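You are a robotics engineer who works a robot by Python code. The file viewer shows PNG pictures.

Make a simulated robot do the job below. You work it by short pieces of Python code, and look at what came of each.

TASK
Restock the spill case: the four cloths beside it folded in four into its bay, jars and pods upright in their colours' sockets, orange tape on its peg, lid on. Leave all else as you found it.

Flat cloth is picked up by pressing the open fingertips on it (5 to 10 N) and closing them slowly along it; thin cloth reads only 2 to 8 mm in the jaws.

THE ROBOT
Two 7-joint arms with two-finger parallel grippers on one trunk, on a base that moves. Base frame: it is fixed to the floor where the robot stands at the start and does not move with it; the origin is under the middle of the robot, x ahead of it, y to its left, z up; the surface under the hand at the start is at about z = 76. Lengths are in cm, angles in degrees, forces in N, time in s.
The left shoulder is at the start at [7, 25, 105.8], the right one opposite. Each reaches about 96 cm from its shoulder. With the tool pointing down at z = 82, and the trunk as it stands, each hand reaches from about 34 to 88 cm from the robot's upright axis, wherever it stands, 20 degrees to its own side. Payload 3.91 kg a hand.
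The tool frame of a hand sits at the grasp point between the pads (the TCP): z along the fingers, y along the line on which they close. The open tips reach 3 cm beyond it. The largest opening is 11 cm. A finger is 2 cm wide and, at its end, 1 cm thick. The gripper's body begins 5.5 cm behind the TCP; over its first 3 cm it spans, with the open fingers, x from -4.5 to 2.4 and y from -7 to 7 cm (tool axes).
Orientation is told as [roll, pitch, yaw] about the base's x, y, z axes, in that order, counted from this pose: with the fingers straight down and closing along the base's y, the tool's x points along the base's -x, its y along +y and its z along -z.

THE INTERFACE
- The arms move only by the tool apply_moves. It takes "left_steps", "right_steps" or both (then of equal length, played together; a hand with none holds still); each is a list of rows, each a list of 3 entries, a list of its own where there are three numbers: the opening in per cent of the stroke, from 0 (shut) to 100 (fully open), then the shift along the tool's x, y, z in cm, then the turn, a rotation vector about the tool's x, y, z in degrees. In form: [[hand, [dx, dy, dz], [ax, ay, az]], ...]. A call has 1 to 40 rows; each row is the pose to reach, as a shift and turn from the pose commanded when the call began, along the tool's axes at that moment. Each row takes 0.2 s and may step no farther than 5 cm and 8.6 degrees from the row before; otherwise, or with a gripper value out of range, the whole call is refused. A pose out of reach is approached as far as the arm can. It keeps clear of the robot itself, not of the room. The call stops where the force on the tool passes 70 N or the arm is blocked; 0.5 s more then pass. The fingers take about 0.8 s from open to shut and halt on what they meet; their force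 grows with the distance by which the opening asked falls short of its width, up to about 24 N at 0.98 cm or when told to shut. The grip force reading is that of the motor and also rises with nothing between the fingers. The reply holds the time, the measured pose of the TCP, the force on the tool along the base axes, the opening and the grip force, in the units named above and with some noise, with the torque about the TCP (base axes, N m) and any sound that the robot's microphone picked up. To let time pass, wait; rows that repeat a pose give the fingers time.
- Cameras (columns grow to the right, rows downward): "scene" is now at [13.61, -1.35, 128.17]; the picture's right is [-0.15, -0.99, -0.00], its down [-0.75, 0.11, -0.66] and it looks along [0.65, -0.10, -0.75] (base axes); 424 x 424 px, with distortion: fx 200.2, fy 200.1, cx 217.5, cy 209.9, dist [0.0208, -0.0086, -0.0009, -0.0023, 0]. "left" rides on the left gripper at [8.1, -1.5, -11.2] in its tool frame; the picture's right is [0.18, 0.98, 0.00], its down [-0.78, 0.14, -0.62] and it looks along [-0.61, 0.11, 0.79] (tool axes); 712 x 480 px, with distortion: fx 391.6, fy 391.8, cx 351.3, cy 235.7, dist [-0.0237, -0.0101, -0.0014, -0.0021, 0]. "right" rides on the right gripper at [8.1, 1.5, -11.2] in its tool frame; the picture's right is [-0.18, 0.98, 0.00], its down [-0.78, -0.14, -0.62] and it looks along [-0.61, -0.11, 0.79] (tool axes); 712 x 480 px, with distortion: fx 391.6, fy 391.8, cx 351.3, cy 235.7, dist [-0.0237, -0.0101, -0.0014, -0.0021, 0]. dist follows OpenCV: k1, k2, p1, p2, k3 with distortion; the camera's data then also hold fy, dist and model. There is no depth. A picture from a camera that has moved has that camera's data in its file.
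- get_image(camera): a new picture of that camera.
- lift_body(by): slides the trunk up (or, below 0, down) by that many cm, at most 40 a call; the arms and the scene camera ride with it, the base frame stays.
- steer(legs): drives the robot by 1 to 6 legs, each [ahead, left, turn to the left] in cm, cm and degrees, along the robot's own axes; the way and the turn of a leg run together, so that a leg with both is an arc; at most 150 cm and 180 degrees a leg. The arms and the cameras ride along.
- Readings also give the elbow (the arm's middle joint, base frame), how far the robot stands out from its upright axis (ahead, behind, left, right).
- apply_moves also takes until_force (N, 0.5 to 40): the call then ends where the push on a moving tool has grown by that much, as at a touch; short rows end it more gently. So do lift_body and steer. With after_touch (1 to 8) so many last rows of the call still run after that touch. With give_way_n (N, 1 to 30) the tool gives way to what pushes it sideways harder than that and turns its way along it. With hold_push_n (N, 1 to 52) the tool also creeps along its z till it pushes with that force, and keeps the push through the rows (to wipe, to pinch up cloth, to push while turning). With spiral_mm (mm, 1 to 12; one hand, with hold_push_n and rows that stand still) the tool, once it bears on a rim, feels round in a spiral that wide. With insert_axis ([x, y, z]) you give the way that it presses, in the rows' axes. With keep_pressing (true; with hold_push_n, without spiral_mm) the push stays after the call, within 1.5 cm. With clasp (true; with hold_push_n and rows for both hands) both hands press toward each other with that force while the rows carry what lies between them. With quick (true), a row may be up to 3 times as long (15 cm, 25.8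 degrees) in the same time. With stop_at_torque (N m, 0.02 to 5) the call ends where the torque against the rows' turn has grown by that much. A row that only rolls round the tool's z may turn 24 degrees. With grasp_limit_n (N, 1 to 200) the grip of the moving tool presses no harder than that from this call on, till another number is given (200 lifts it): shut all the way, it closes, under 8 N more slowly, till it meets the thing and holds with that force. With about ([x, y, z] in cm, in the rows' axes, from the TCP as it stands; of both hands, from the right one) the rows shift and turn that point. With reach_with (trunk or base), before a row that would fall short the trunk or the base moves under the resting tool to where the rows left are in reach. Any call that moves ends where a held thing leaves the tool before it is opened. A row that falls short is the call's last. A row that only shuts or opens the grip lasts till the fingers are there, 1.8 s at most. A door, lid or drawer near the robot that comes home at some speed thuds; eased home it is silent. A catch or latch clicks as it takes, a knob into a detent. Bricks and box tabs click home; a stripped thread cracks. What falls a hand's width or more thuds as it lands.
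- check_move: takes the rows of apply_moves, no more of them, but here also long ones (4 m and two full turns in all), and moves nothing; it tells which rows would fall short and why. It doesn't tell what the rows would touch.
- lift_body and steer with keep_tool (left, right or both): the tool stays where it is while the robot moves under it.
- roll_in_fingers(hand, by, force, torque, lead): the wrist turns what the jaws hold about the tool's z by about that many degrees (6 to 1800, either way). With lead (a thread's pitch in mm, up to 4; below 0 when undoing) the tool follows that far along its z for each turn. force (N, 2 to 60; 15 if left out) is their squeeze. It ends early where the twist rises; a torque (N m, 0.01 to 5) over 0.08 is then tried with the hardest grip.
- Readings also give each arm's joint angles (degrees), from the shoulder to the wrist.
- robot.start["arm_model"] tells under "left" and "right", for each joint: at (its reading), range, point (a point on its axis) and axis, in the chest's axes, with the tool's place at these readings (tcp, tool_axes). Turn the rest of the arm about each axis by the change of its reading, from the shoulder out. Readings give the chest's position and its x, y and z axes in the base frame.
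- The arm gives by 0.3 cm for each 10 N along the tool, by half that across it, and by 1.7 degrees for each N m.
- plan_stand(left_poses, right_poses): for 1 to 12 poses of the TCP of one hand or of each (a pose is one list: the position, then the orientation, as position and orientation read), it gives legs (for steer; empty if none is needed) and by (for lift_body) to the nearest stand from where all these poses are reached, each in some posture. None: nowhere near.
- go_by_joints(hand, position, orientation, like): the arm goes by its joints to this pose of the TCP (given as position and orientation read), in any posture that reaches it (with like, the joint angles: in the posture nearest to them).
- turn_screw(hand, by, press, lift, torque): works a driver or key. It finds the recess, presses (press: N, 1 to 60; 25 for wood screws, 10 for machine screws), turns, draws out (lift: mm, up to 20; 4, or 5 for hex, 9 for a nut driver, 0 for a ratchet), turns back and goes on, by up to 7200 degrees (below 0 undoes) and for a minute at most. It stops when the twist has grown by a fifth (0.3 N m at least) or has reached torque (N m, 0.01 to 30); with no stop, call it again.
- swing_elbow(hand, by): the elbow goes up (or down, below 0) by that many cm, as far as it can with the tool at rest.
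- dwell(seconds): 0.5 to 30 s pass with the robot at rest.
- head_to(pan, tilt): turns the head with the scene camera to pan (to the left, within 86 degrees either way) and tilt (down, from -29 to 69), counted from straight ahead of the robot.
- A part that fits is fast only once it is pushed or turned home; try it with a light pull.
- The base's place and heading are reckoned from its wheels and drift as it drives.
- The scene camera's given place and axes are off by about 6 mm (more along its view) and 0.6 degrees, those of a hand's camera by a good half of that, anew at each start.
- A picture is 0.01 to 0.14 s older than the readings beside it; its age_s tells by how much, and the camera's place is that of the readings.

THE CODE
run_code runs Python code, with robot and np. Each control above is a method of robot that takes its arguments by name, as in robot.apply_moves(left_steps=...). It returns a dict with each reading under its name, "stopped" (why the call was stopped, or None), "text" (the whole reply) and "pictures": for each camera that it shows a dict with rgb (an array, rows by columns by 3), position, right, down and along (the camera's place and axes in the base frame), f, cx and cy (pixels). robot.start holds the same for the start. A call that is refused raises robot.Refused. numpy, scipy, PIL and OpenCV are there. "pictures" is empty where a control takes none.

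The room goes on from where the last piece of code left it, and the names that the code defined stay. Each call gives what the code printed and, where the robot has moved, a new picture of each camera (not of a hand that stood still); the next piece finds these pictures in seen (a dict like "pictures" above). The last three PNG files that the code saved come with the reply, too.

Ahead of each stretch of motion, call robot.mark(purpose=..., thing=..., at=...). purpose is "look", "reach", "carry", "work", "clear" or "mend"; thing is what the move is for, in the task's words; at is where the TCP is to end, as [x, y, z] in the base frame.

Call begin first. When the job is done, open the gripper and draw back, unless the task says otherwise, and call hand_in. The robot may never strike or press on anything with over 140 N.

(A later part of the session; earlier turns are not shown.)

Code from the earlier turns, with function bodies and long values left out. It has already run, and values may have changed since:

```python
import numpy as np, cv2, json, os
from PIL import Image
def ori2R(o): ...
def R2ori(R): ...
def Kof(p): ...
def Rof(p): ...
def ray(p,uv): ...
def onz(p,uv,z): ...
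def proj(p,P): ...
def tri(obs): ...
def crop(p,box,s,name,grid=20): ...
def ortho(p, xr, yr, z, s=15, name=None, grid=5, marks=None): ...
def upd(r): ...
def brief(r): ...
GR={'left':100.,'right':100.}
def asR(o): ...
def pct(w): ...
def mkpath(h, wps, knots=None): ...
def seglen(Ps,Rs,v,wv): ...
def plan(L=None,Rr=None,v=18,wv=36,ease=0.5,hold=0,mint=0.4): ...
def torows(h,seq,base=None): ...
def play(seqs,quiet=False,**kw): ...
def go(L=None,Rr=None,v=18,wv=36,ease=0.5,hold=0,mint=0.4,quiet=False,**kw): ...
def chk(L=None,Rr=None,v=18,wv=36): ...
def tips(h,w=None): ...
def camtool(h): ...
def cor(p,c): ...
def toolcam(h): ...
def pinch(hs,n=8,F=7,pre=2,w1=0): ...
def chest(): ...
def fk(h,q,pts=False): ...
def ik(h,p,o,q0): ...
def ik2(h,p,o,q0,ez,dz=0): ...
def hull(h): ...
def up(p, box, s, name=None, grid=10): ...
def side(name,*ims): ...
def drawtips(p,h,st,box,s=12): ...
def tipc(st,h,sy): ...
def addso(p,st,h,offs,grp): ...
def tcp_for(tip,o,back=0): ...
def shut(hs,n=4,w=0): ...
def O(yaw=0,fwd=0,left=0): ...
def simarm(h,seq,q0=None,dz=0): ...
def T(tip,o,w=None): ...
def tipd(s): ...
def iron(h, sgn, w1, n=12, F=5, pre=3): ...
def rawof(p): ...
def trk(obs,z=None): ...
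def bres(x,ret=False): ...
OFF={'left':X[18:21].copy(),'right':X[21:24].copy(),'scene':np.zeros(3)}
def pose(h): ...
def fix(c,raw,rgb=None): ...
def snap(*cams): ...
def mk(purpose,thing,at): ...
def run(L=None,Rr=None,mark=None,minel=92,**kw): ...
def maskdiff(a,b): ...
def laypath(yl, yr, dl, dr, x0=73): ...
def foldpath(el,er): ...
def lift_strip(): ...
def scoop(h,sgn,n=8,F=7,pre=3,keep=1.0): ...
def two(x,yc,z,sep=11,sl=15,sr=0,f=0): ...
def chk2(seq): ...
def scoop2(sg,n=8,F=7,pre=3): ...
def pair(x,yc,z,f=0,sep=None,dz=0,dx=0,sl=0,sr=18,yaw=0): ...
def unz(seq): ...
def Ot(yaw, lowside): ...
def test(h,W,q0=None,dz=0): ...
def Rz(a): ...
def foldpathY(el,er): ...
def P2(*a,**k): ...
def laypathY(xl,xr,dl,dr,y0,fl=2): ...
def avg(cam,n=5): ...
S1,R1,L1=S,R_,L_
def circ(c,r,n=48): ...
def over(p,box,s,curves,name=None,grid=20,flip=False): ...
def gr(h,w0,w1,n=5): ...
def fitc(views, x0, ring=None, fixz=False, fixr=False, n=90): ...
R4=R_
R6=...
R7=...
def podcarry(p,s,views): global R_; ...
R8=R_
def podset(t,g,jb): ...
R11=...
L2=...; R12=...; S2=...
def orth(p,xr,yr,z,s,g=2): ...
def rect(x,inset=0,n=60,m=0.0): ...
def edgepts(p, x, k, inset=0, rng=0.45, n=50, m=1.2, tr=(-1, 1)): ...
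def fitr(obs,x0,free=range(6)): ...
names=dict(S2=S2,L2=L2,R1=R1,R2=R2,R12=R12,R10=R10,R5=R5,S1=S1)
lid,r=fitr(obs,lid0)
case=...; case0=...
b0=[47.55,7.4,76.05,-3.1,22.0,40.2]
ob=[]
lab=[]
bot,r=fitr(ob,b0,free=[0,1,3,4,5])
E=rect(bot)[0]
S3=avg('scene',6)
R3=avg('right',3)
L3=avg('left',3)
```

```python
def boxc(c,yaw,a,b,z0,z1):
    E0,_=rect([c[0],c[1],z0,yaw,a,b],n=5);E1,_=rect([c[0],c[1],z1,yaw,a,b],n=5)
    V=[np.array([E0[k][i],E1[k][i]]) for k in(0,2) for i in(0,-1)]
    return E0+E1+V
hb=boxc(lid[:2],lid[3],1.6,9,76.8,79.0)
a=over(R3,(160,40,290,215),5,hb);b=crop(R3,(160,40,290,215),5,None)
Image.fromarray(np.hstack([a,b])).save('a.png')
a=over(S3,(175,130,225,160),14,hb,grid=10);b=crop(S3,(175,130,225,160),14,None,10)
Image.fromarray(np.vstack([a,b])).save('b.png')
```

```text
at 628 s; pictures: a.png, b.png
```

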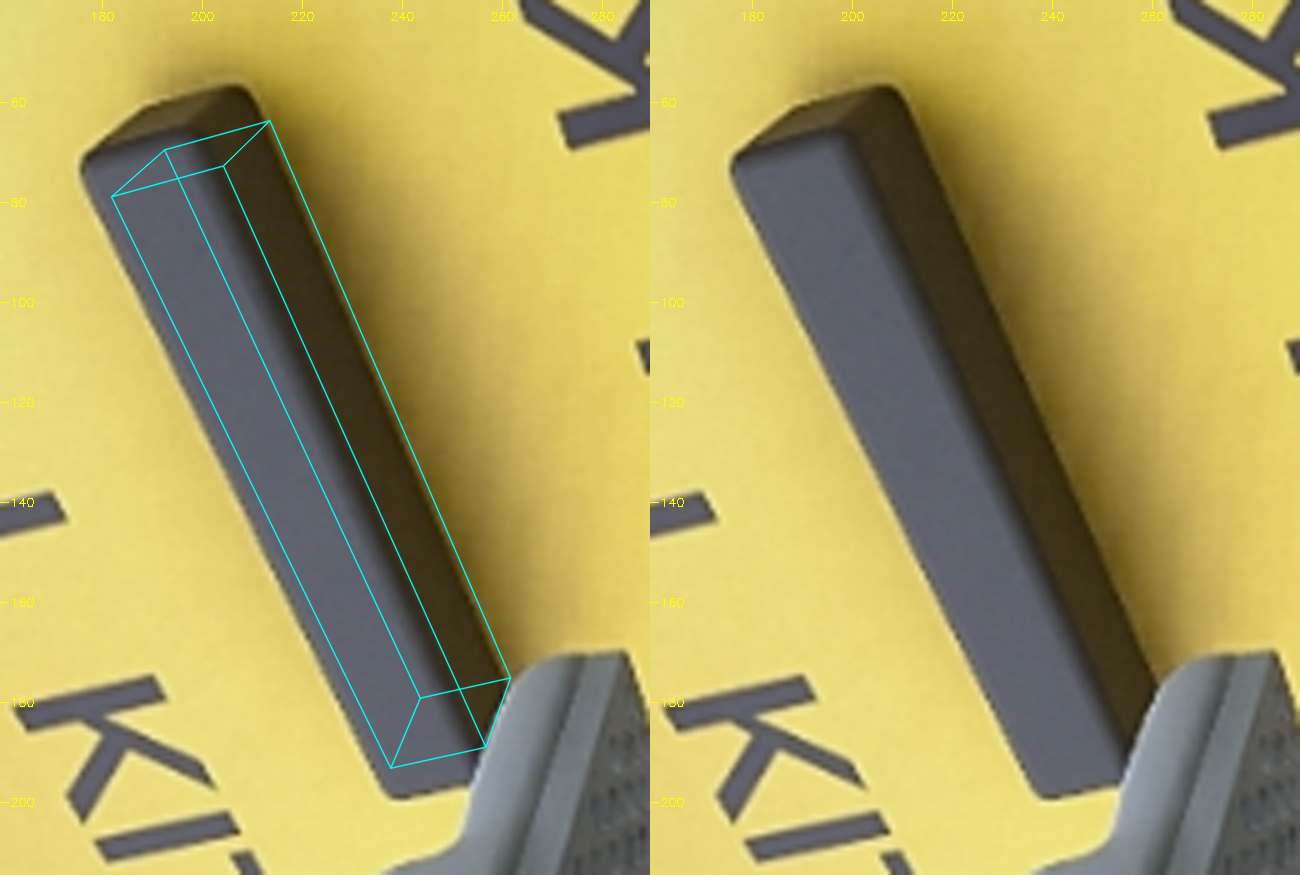

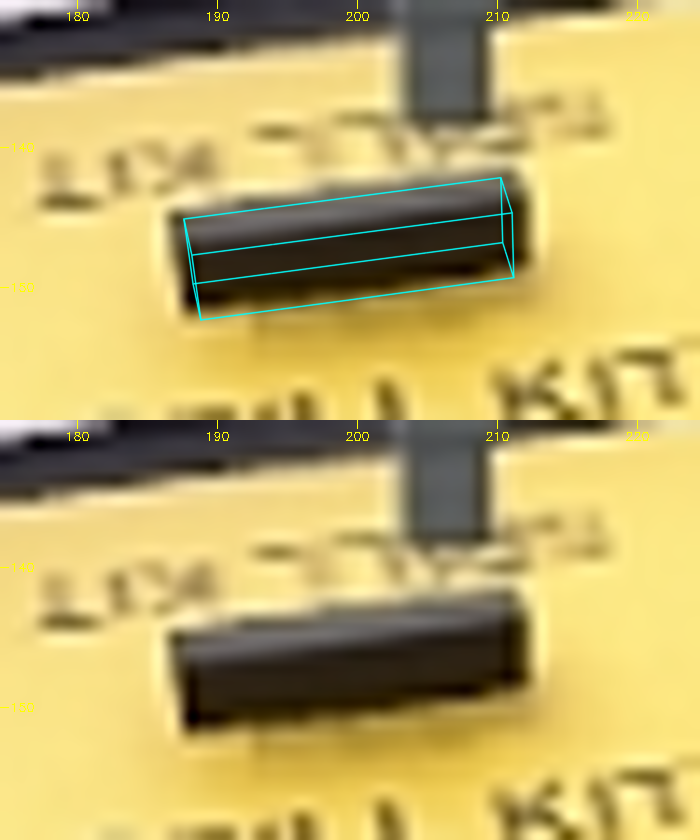

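```python
hc=np.array([72.82,-8.92])
oL=O(83.7)
W=[T([71.8,-8.95,84.5],oL,4.5),T([hc[0],hc[1],80.5],oL,4.5),T([hc[0],hc[1],77.25],oL,4.5)]
r=chk(None,W+[T([hc[0],hc[1],88],oL,1),T([47.65,7.55,88],O(86.9),1),T([47.65,7.55,84],O(86.9),1)]);print(r['text'])
```

```text
rows 23 every row is in reach
every row is in reach
at 628 s; pictures: scene
```

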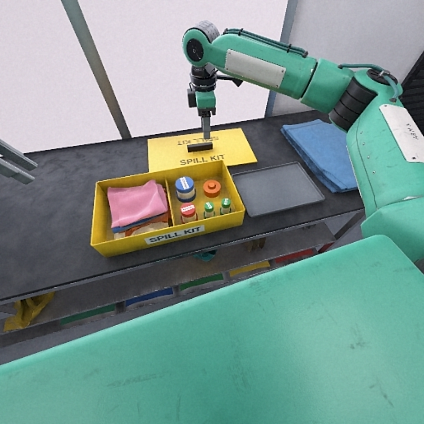

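```python
r=run(None,W,mark=('reach','lid',tcp_for([hc[0],hc[1],77.25],oL)),v=14)
R4=avg('right',3);S4=avg('scene',5)
print(pose('right'),tips('right'))
hb=boxc(hc,lid[3],1.6,10,76.8,79.2)
over(R4,(0,0,712,480),1.6,hb+rect(lid)[0],'a.png',50);None
```

```text
rows 8 every row is in reach
right end q [ 83.  19. -87.  53.  84. -86. -49.] min elbow z 101.9
t 630.0 stop=None
 l p[49.37, 33.71, 100.62] o[-0.1, -18.2, -89.9] F[-0.1, -0.3, -0.4] w3.01 gf0.1 j[112.4, 59.8, -98.8, 109.7, 115.6, -82.1, -40.0]
 r p[73.09, -8.94, 80.56] o[-0.2, 0.4, 83.4] F[-0.4, -0.8, 2.8] w4.67 gf0.1 j[83.2, 19.1, -86.6, 54.3, 83.6, -87.0, -48.6]
 right joints allow a turn about the tool's z of: [220.0, -120.0]
(array([72.92, -8.94, 80.32]), array([[-0.11, -0.99,  0.  ],
       [-0.99,  0.11, -0.01],
       [ 0.01, -0.  , -1.  ]])) [[ 75.36  -8.23  77.32]
 [ 75.13 -10.22  77.33]
 [ 70.72  -7.7   77.3 ]
 [ 70.49  -9.68  77.32]]
at 630 s; pictures: scene, right, a.png
```

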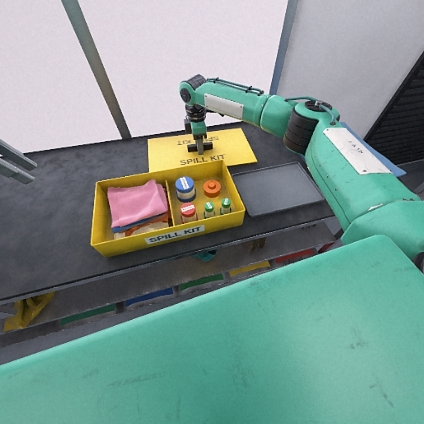

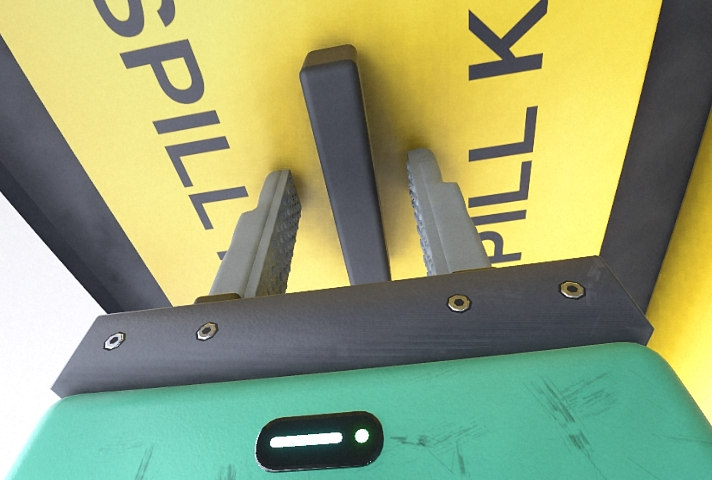

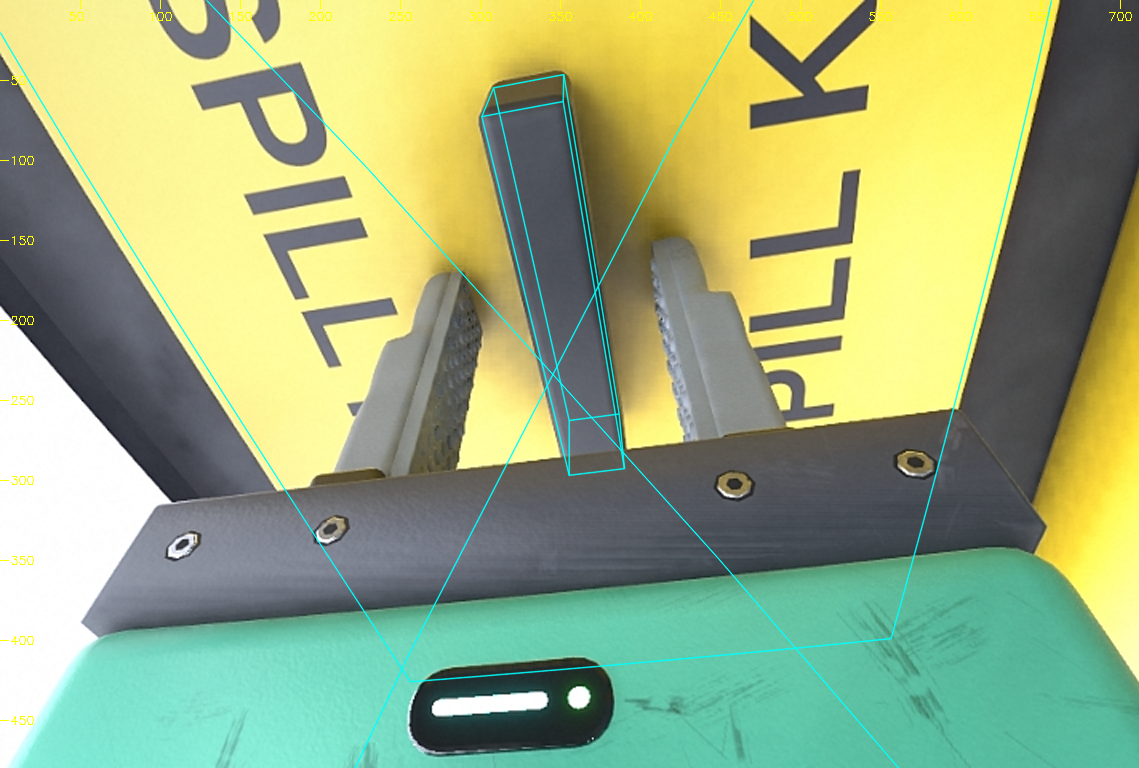

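```python
mk('reach','lid',pose('right')[0])
rows=[[pct(w),[0,0,0],[0,0,0]] for w in [3.6,2.6,1.9,1.2,0.0]]
GR['right']=0
r=upd(robot.apply_moves(right_steps=rows,grasp_limit_n=200));brief(r)
R5=avg('right',3);S5=avg('scene',5);L5=avg('left',3)
print(pose('right'))
for nm,p in(('R4',R4),('R5',R5)):
    for k in(0,2):
        uv=edgepts(p,lid,k,rng=0.7,n=120)
        q=(onz(p,uv,lid[2])-lid[:3])@Rz(lid[3]);c=np.polyfit(q[:,1],q[:,0],1);print(nm,k,len(uv),'slope deg %.2f off %.2f'%(np.degrees(c[0]),c[1]),q[:,1].min(),q[:,1].max())
```

```text
t 632.3 stop=None
 l p[49.38, 33.71, 100.6] o[-0.1, -18.2, -89.9] F[0.0, -0.5, -0.1] w3.01 gf0.0 j[112.3, 59.7, -98.8, 109.6, 115.6, -82.1, -40.0]
 r p[73.07, -8.95, 80.56] o[-0.4, 0.4, 83.7] F[-0.2, -0.9, 3.0] w1.79 gf24.3 j[83.1, 19.2, -86.6, 54.5, 83.4, -86.9, -48.7]
 right joints allow a turn about the tool's z of: [220.0, -120.0]
(array([72.9 , -8.95, 80.32]), array([[-0.11, -0.99,  0.01],
       [-0.99,  0.11, -0.01],
       [ 0.01, -0.01, -1.  ]]))
R4 0 45 slope deg 5.77 off -10.74 -4.639161665380374 19.036700049982567
R4 2 52 slope deg 2.63 off 11.08 -7.518679270395978 9.438411076452342
R5 0 45 slope deg 2.84 off -10.52 -4.639089182302033 19.036505130840872
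R5 2 53 slope deg -2.45 off 11.15 -7.753218675805887 9.758108348310513
at 632 s; pictures: scene, right
```

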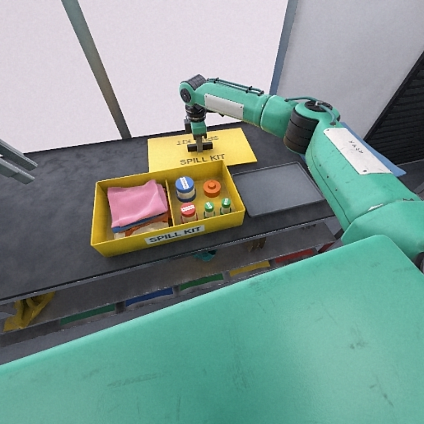

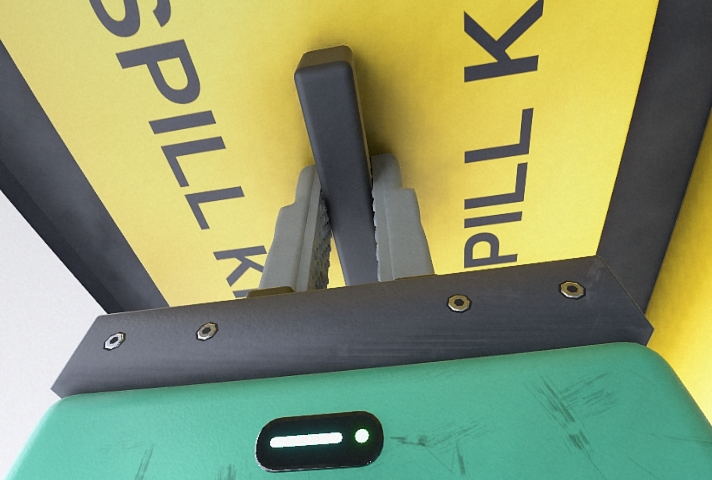

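```python
pg,Rg=pose('right')
# lid pose in hand at the grasp
for k,tr in((0,(-0.2,0.25)),(2,(-0.3,0.3))):
    uv=edgepts(R5,lid,k,rng=0.7,n=200,tr=tr)
    q=(onz(R5,uv,lid[2])-lid[:3])@Rz(lid[3]);c=np.polyfit(q[:,1],q[:,0],1);print(k,len(uv),'slope deg %.2f off %.2f'%(np.degrees(c[0]),c[1]),np.std(q[:,0]-np.polyval(c,q[:,1])))
Rp=Rz(3.16)@Rg
cc=np.array([47.65,7.55])
W=[(pg+[0,0,3],Rg,0),(pg+[-0.3,0.3,9.0],Rg,0),(np.r_[pg[:2]+[-4,2.7],pg[2]+11.3],Rz(0.5)@Rg,0),(np.r_[cc+[3,-2],pg[2]+11.2],Rz(2.9)@Rg,0),(np.r_[cc,pg[2]+9.8],Rp,0)]
s=plan(None,W,13,36)
for P,Q,g in s['right']: print(P.round(1),round(float(g),1))
```

```text
0 45 slope deg 0.07 off -11.28 0.005361153209116451
2 60 slope deg 0.01 off 11.72 0.005532932427686279
[72.9 -8.9 80.9] 0.0
[72.9 -8.9 82.4] 0.0
[72.9 -8.9 84.9] 0.0
[72.8 -8.8 87.7] 0.0
[72.4 -8.5 89.7] 0.0
[70.5 -7.3 91.2] 0.0
[68.3 -5.9 91.6] 0.0
[66.2 -4.5 91.6] 0.0
[64.1 -3.2 91.6] 0.0
[61.9 -1.8 91.6] 0.0
[59.7 -0.3 91.6] 0.0
[57.5  1.1 91.6] 0.0
[55.3  2.5 91.6] 0.0
[53.2  3.9 91.6] 0.0
[51.1  5.3 91.5] 0.0
[49.2  6.5 91. ] 0.0
[48.   7.3 90.3] 0.0
[47.6  7.6 90.1] 0.0
at 632 s; pictures: none, as the robot has not moved
```

```python
r=run(None,W,mark=('carry','lid',np.r_[cc,pg[2]+9.8]),v=13)
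R6=avg('right',3);S6=avg('scene',8);L6=avg('left',4)
print(pose('right'))
crop(S6,(70,110,270,270),5,'a.png',20);crop(L6,(150,0,600,300),2.4,'b.png',50);None
```

```text
rows 14 every row is in reach
right end q [ 88.  20. -84. 104.  89. -96.  -4.] min elbow z 102.0
t 636.4 stop=None
 l p[49.41, 33.72, 100.59] o[-0.1, -18.2, -89.9] F[0.0, -0.4, -0.3] w3.01 gf0.1 j[112.2, 59.7, -98.9, 109.7, 115.4, -81.9, -40.0]
 r p[47.85, 7.54, 90.41] o[-0.3, 0.1, 86.8] F[-0.4, -0.4, -3.9] w1.79 gf23.9 j[89.1, 19.9, -84.4, 104.0, 89.9, -95.3, -3.2]
 right joints allow a turn about the tool's z of: [170.0, -160.0]
(array([47.68,  7.54, 90.17]), array([[-0.06, -1.  ,  0.01],
       [-1.  ,  0.06, -0.  ],
       [ 0.  , -0.01, -1.  ]]))
at 636 s; pictures: scene, right, a.png, b.png
```

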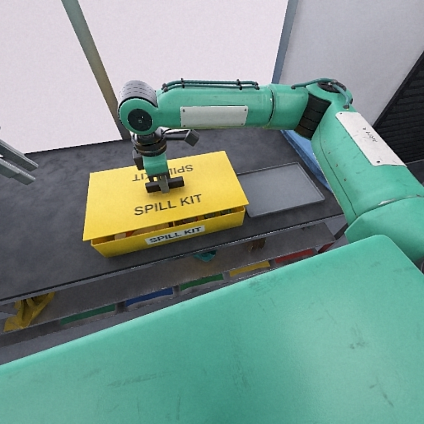

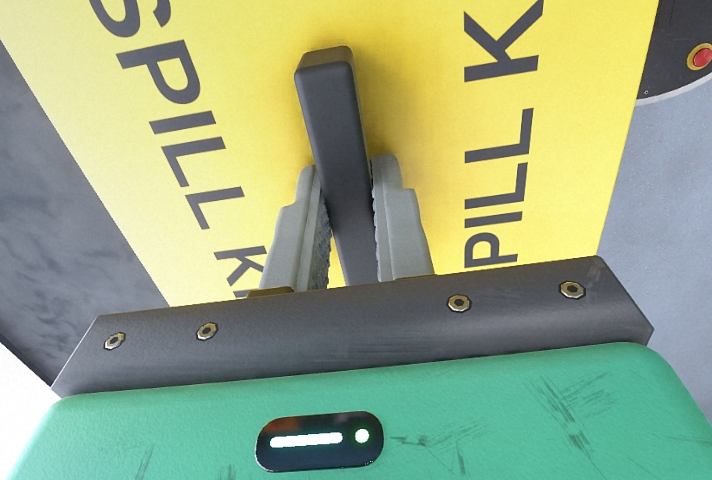

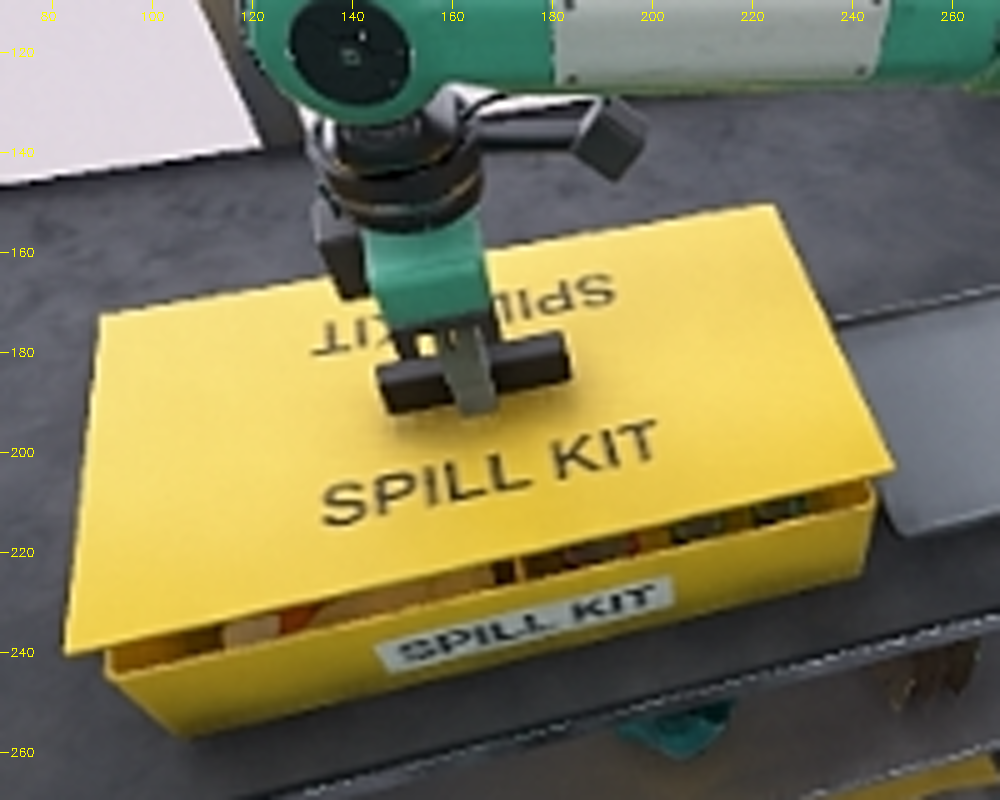

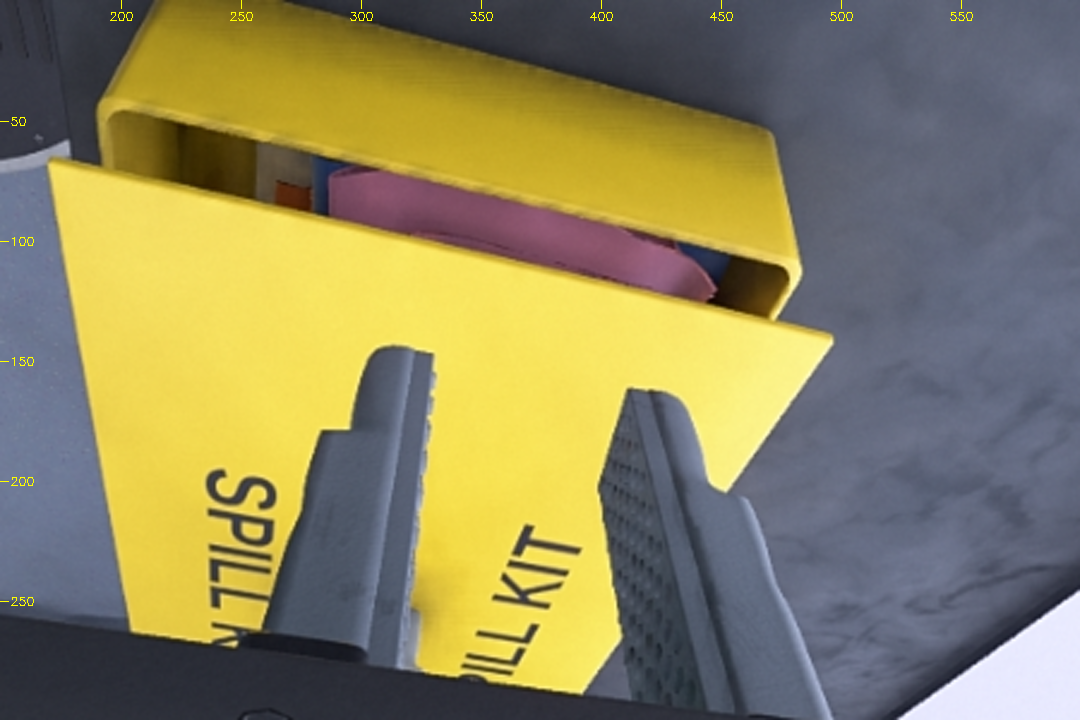

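```python
p6,Rm6=pose('right')
lidh=np.array([47.7,7.55,76.81+p6[2]-pg[2],-3.15,22.5,40.5])
rim=np.array([47.65,7.55,83.8,-3.12,21.9,39.8])
def vis(p,x,name,box,s,uvs=None):
    E,_=rect(x,n=60);E=[e[(e-p['position'])@Rof(p)[:,2]>5] for e in E]
    c=over(p,box,s,[e for e in E if len(e)>1],None,50)
    if uvs is not None:
        for u in uvs: cv2.circle(c,tuple(((u-[box[0],box[1]]+.5)*s).round().astype(int)),2,(255,0,0),-1)
    if name: Image.fromarray(c).save(name)
    return c
a=vis(S6,lidh,None,(70,135,270,265),5);b=vis(S3,rim,None,(70,140,270,270),5)
Image.fromarray(np.vstack([a,b])).save('a.png')
a=vis(L6,lidh,None,(150,0,550,290),2.4);b=vis(L3,rim,None,(150,0,550,290),2.4)
Image.fromarray(np.vstack([a,b])).save('b.png')
```

```text
at 636 s; pictures: a.png, b.png
```

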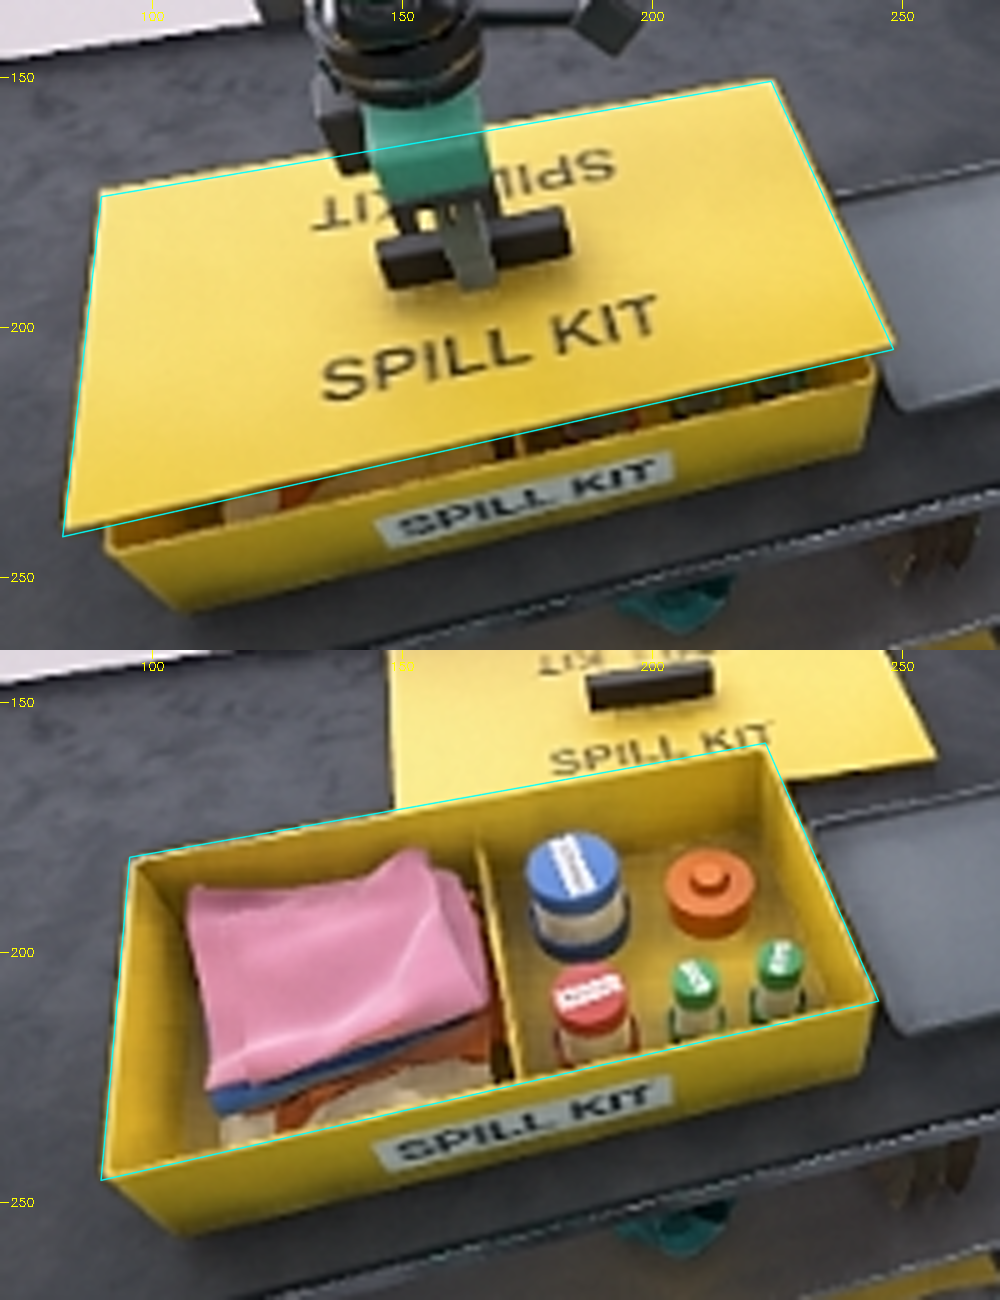

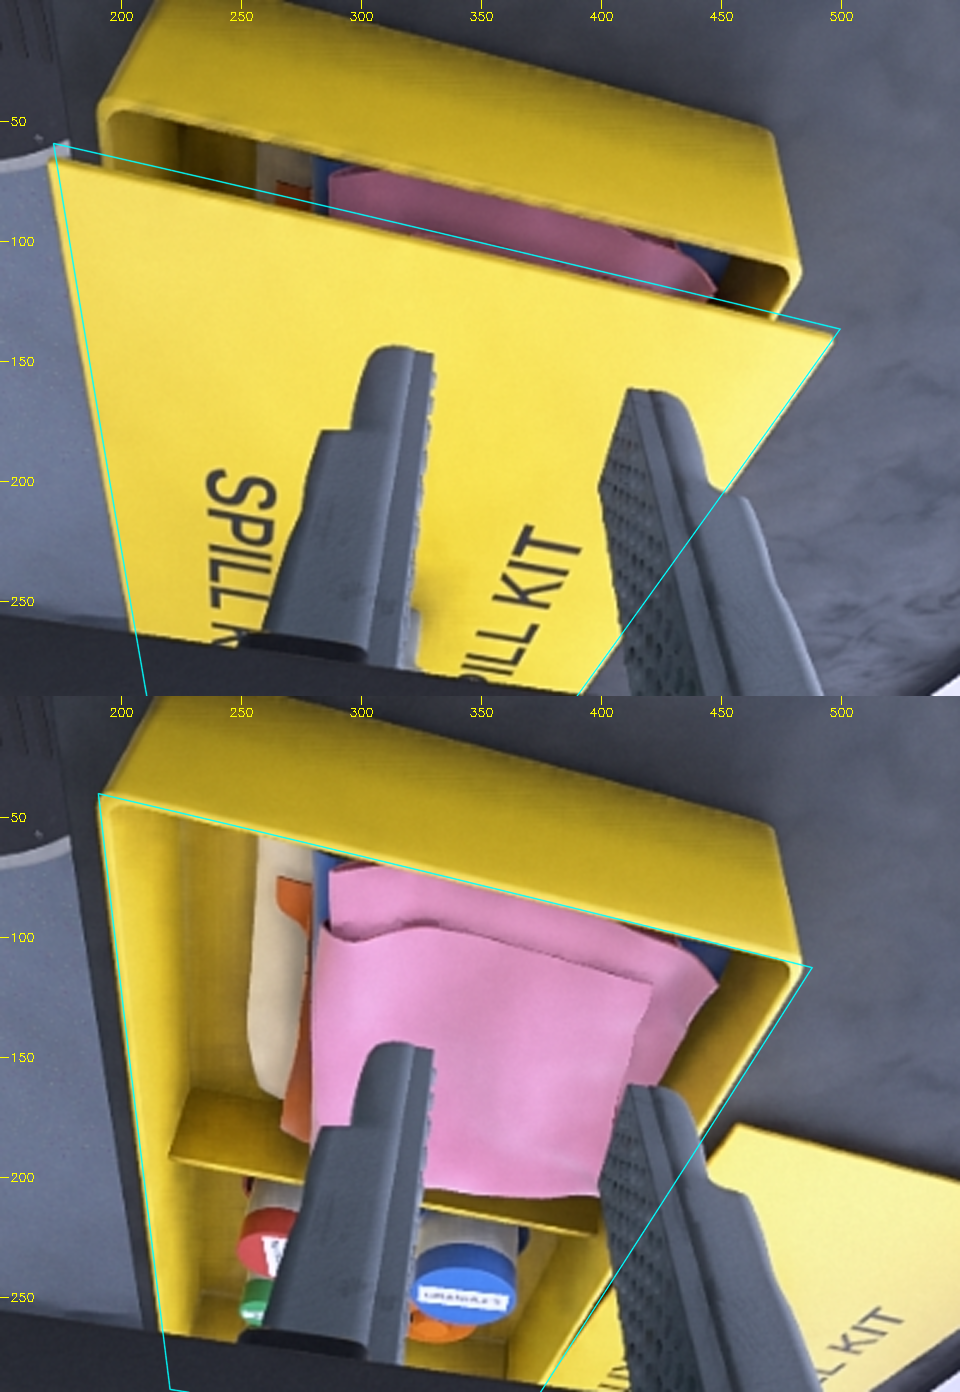

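```python
lidh[2]+=0.3
def gp(p,x,k,trs,rng=0.5,n=90,m=0.8):
    o=[edgepts(p,x,k,rng=rng,n=n,m=m,tr=t) for t in trs];o=[a for a in o if len(a)]
    return np.vstack(o)
ob=[(S6,0,gp(S6,lidh,0,[(-1,1)]),0),(S6,1,gp(S6,lidh,1,[(-1,1)]),0),(S6,2,gp(S6,lidh,2,[(-1,-0.25),(0.45,1)]),0),(S6,3,gp(S6,lidh,3,[(-1,1)]),0),
    (L6,0,gp(L6,lidh,0,[(-0.2,1)]),0),(L6,1,gp(L6,lidh,1,[(-1,1)]),0),(L6,2,gp(L6,lidh,2,[(0.55,1)]),0)]
a=vis(S6,lidh,None,(70,135,270,265),5,np.vstack([o[2] for o in ob[:4]]));b=vis(L6,lidh,None,(150,0,550,290),2.5,np.vstack([o[2] for o in ob[4:]]))
Image.fromarray(np.vstack([a,b])).save('a.png')
for nm,o,fr in(('both',ob,range(6)),('scene',ob[:4],[0,1,3,4,5]),('left',ob[4:],[0,1,3,4])):
    x,rs=fitr(o,lidh,fr);print(nm,x.round(2),[('%.2f/%.2f'%(np.median(r),np.std(r))) for r in rs])
ob2=[(S3,1,gp(S3,rim,1,[(-1,1)],m=1.5),0),(S3,2,gp(S3,rim,2,[(0.3,1)],m=1.5),0),(S3,3,gp(S3,rim,3,[(-1,0.7)],m=1.5),0),
     (L3,0,gp(L3,rim,0,[(-0.6,1)],m=1.5),0),(L3,2,gp(L3,rim,2,[(0.55,1)],m=1.5),0),(L3,1,gp(L3,rim,1,[(-0.5,0.7)],m=1.5),0.35),(S3,0,gp(S3,rim,0,[(-1,1)],m=1.5),0.35)]
a=vis(S3,rim,None,(70,135,270,265),5,np.vstack([o[2] for o in ob2 if o[0] is S3]));b=vis(L3,rim,None,(150,0,550,290),2.5,np.vstack([o[2] for o in ob2 if o[0] is L3]))
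Image.fromarray(np.vstack([a,b])).save('b.png')
for nm,o,fr in(('both',ob2,range(6)),('both z',ob2,[0,1,3,4,5]),('scene',[o for o in ob2 if o[0] is S3],[0,1,3,4,5]),('left',[o for o in ob2 if o[0] is L3],[0,1,3,4])):
    x,rs=fitr(o,rim,fr);print(nm,x.round(2),[('%.2f/%.2f'%(np.median(r),np.std(r))) for r in rs])
```

```text
both [47.67  7.44 86.96 -3.03 22.54 40.48] ['-0.07/0.08', '-0.02/0.04', '0.02/0.12', '0.00/0.04', '0.02/0.01', '0.01/0.07', '-0.01/0.01']
scene [47.73  7.42 86.96 -3.28 22.52 40.46] ['-0.00/0.05', '0.00/0.05', '-0.01/0.08', '-0.00/0.04']
left [47.68  7.44 86.96 -2.89 22.58 40.5 ] ['-0.00/0.03', '-0.00/0.06', '-0.00/0.01']
both [47.64  7.56 83.61 -3.09 22.19 40.03] ['-0.01/0.09', '0.04/0.15', '-0.01/0.07', '0.01/0.03', '-0.16/0.19', '0.01/0.05', '-0.10/0.25']
both z [47.54  7.55 83.8  -3.17 21.89 39.87] ['-0.02/0.09', '0.06/0.15', '-0.01/0.06', '0.00/0.02', '-0.03/0.19', '0.24/0.06', '0.07/0.26']
scene [47.58  7.54 83.8  -3.16 21.93 39.86] ['-0.00/0.09', '-0.00/0.15', '-0.01/0.06', '0.09/0.26']
left [47.54  7.82 83.8  -3.19 21.85 39.8 ] ['-0.00/0.02', '0.01/0.19', '0.00/0.06']
at 636 s; pictures: a.png, b.png
```

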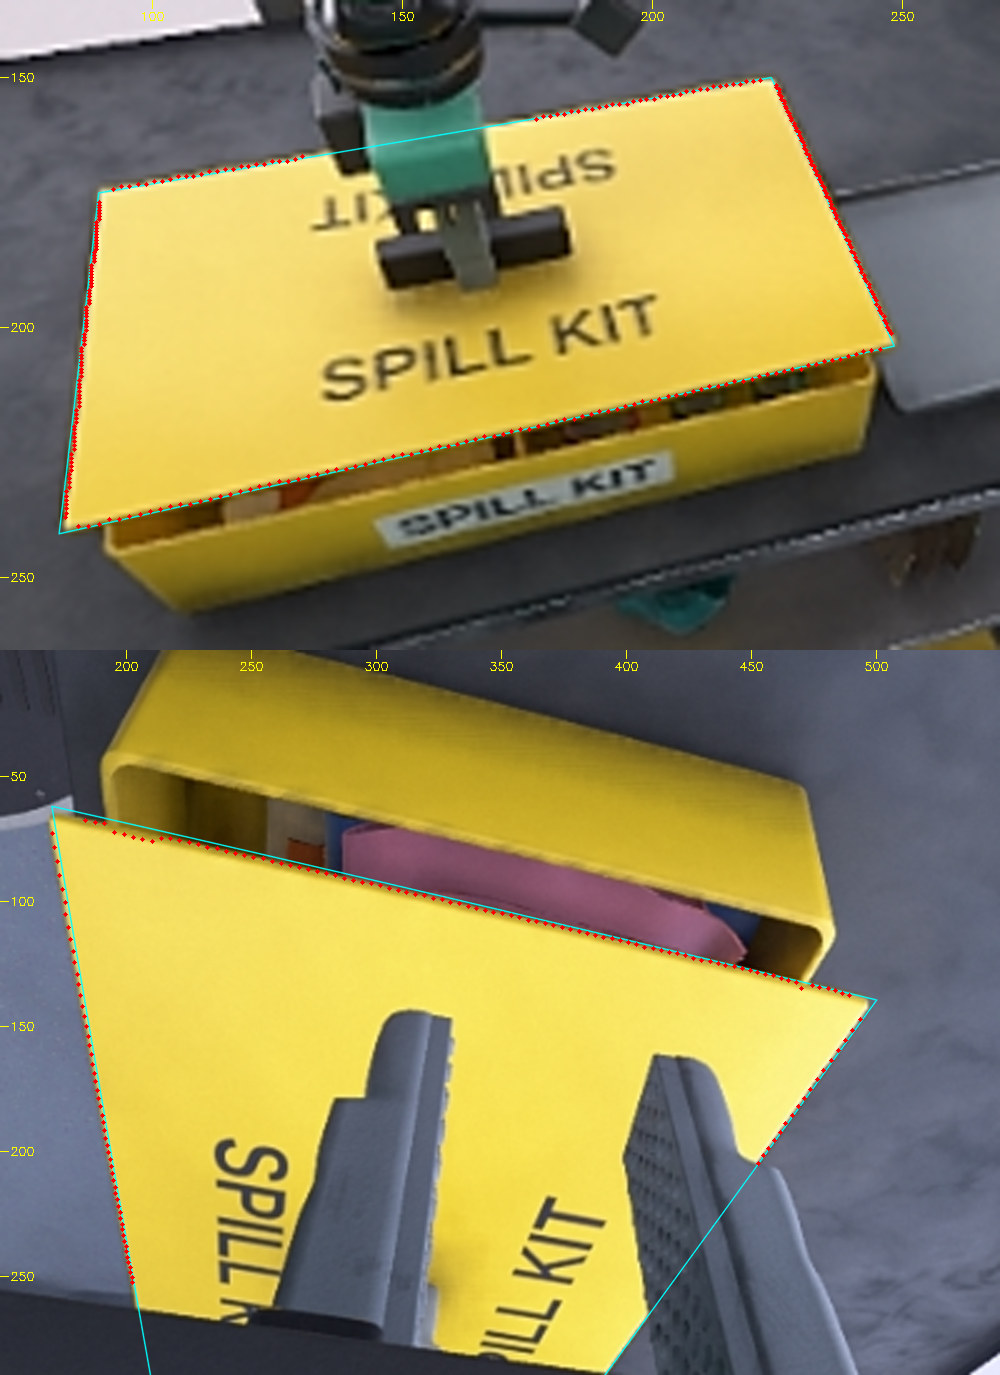

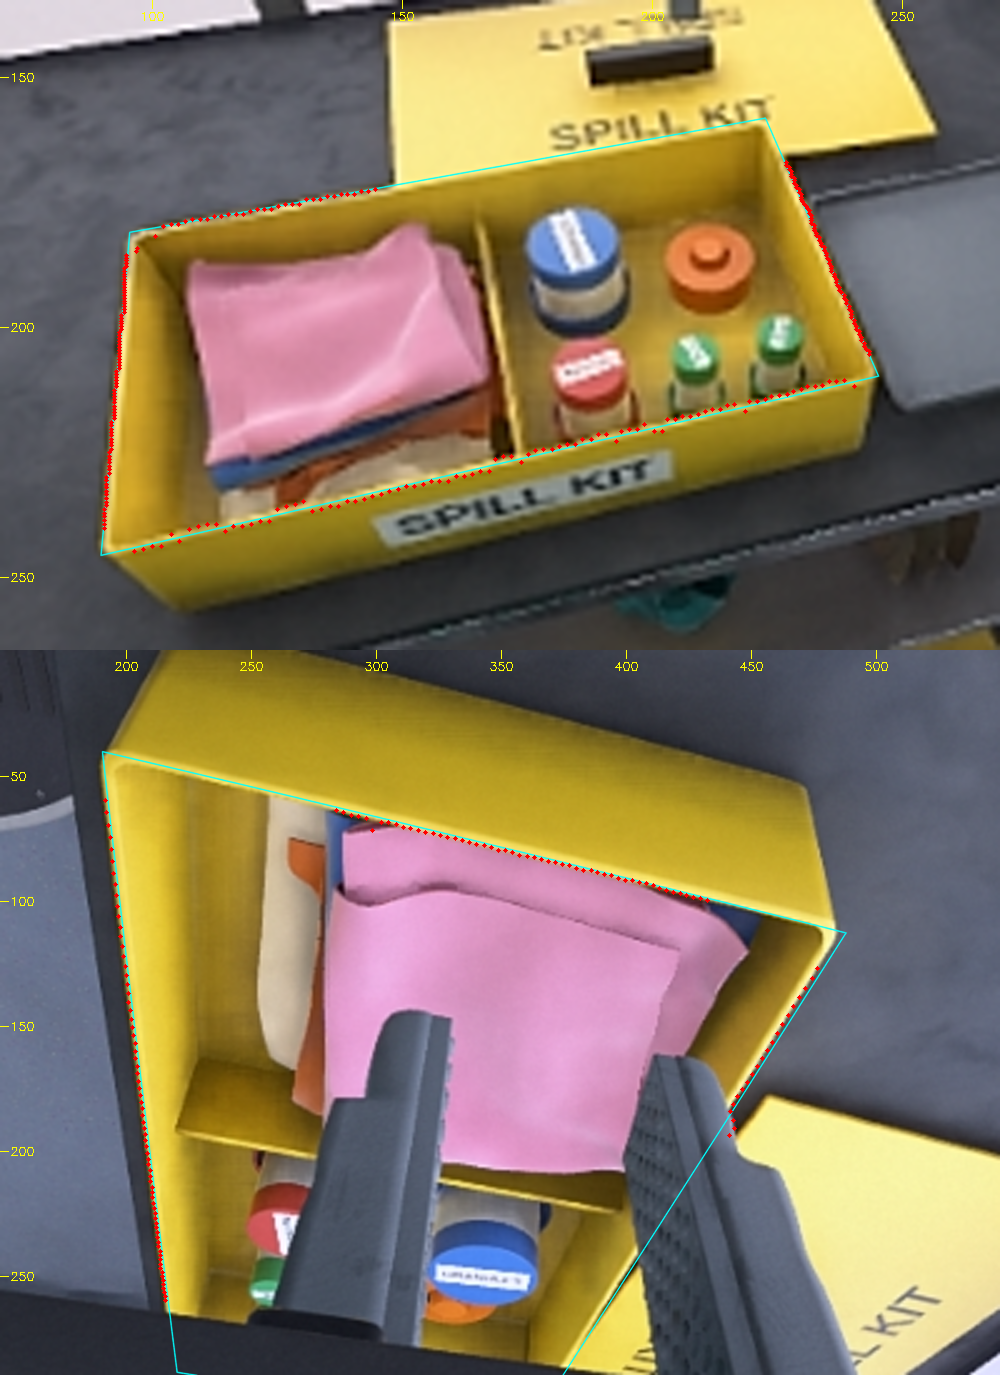

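```python
p,R=pose('right')
d=np.array([-0.10,0.12,0])
zs=[0.5,1.1,1.6,1.9,2.15,2.35,2.55,2.75,2.95,3.15,3.35,3.55]
seq=[(p+d*min(1,(i+1)/2)-[0,0,z],R,0) for i,z in enumerate(zs)]
mk('carry','lid',p+d-[0,0,2.9])
r=upd(robot.apply_moves(right_steps=torows('right',seq),until_force=10));brief(r);print(r['text'])
p7,_=pose('right');print('sank',p-p7)
R7=avg('right',3);S7=avg('scene',8);L7=avg('left',4)
crop(S7,(70,135,270,270),5,'a.png',20);crop(L7,(150,0,600,300),2.4,'b.png',50);None
```

```text
t 639.6 stop=stopped in row 12 (right hand): the force on the tool changed by as much as was asked; the commanded pose now lies on the row's line, as far along as the tool got
 l p[49.4, 33.72, 100.59] o[-0.1, -18.2, -89.9] F[-0.1, -0.8, -0.1] w3.01 gf0.2 j[112.2, 59.7, -98.9, 109.7, 115.4, -81.9, -40.0]
 r p[47.76, 7.63, 87.34] o[-0.2, 0.4, 86.8] F[0.1, 0.3, -3.2] w1.79 gf23.9 j[86.6, 19.8, -86.1, 104.0, 87.1, -93.7, -3.1]
 right joints allow a turn about the tool's z of: [180.0, -160.0] | stopped in row 12 (right hand): the force on the tool changed by as much as was asked; the commanded pose now lies on the row's line, as far along as the tool got
t: 639.6
left_position: [49.4, 33.72, 100.59]
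left_orientation: [-0.1, -18.2, -89.9]
left_contact_force: [-0.1, -0.8, -0.1]
left_moment: [0.12, 0.02, -0.01]
left_grip_width: 3.01
left_grip_force: 0.2
left_joint angles: [112.2, 59.7, -98.9, 109.7, 115.4, -81.9, -40.0]
left_elbow: [23.91, 66.5, 114.61]
right_position: [47.76, 7.63, 87.34]
right_orientation: [-0.2, 0.4, 86.8]
right_contact_force: [0.1, 0.3, -3.2]
right_moment: [-0.17, -0.11, 0.02]
right_grip_width: 1.79
right_grip_force: 23.9
right_joint angles: [86.6, 19.8, -86.1, 104.0, 87.1, -93.7, -3.1]
right_elbow: [41.18, -28.88, 104.5]
right joints allow a turn about the tool's z of: [180.0, -160.0]
trunk travel left (down, up): [-50.1, 43.9]
robot x, y, heading: [-3.98, 8.39, -0.3]
stands out: [59.0, 29.0, 66.0, 43.0]
chest position: [-3.41, 8.21, 106.59]
chest axes: [[1.0, -0.0061, -0.0041], [0.0061, 1.0, -0.0011], [0.0041, 0.0011, 1.0]]
head pan, tilt: [-18.0, 55.0]
stopped in row 12 (right hand): the force on the tool changed by as much as was asked; the commanded pose now lies on the row's line, as far along as the tool got
sank [ 0.09 -0.09  3.07]
at 640 s; pictures: scene, right, a.png, b.png
```

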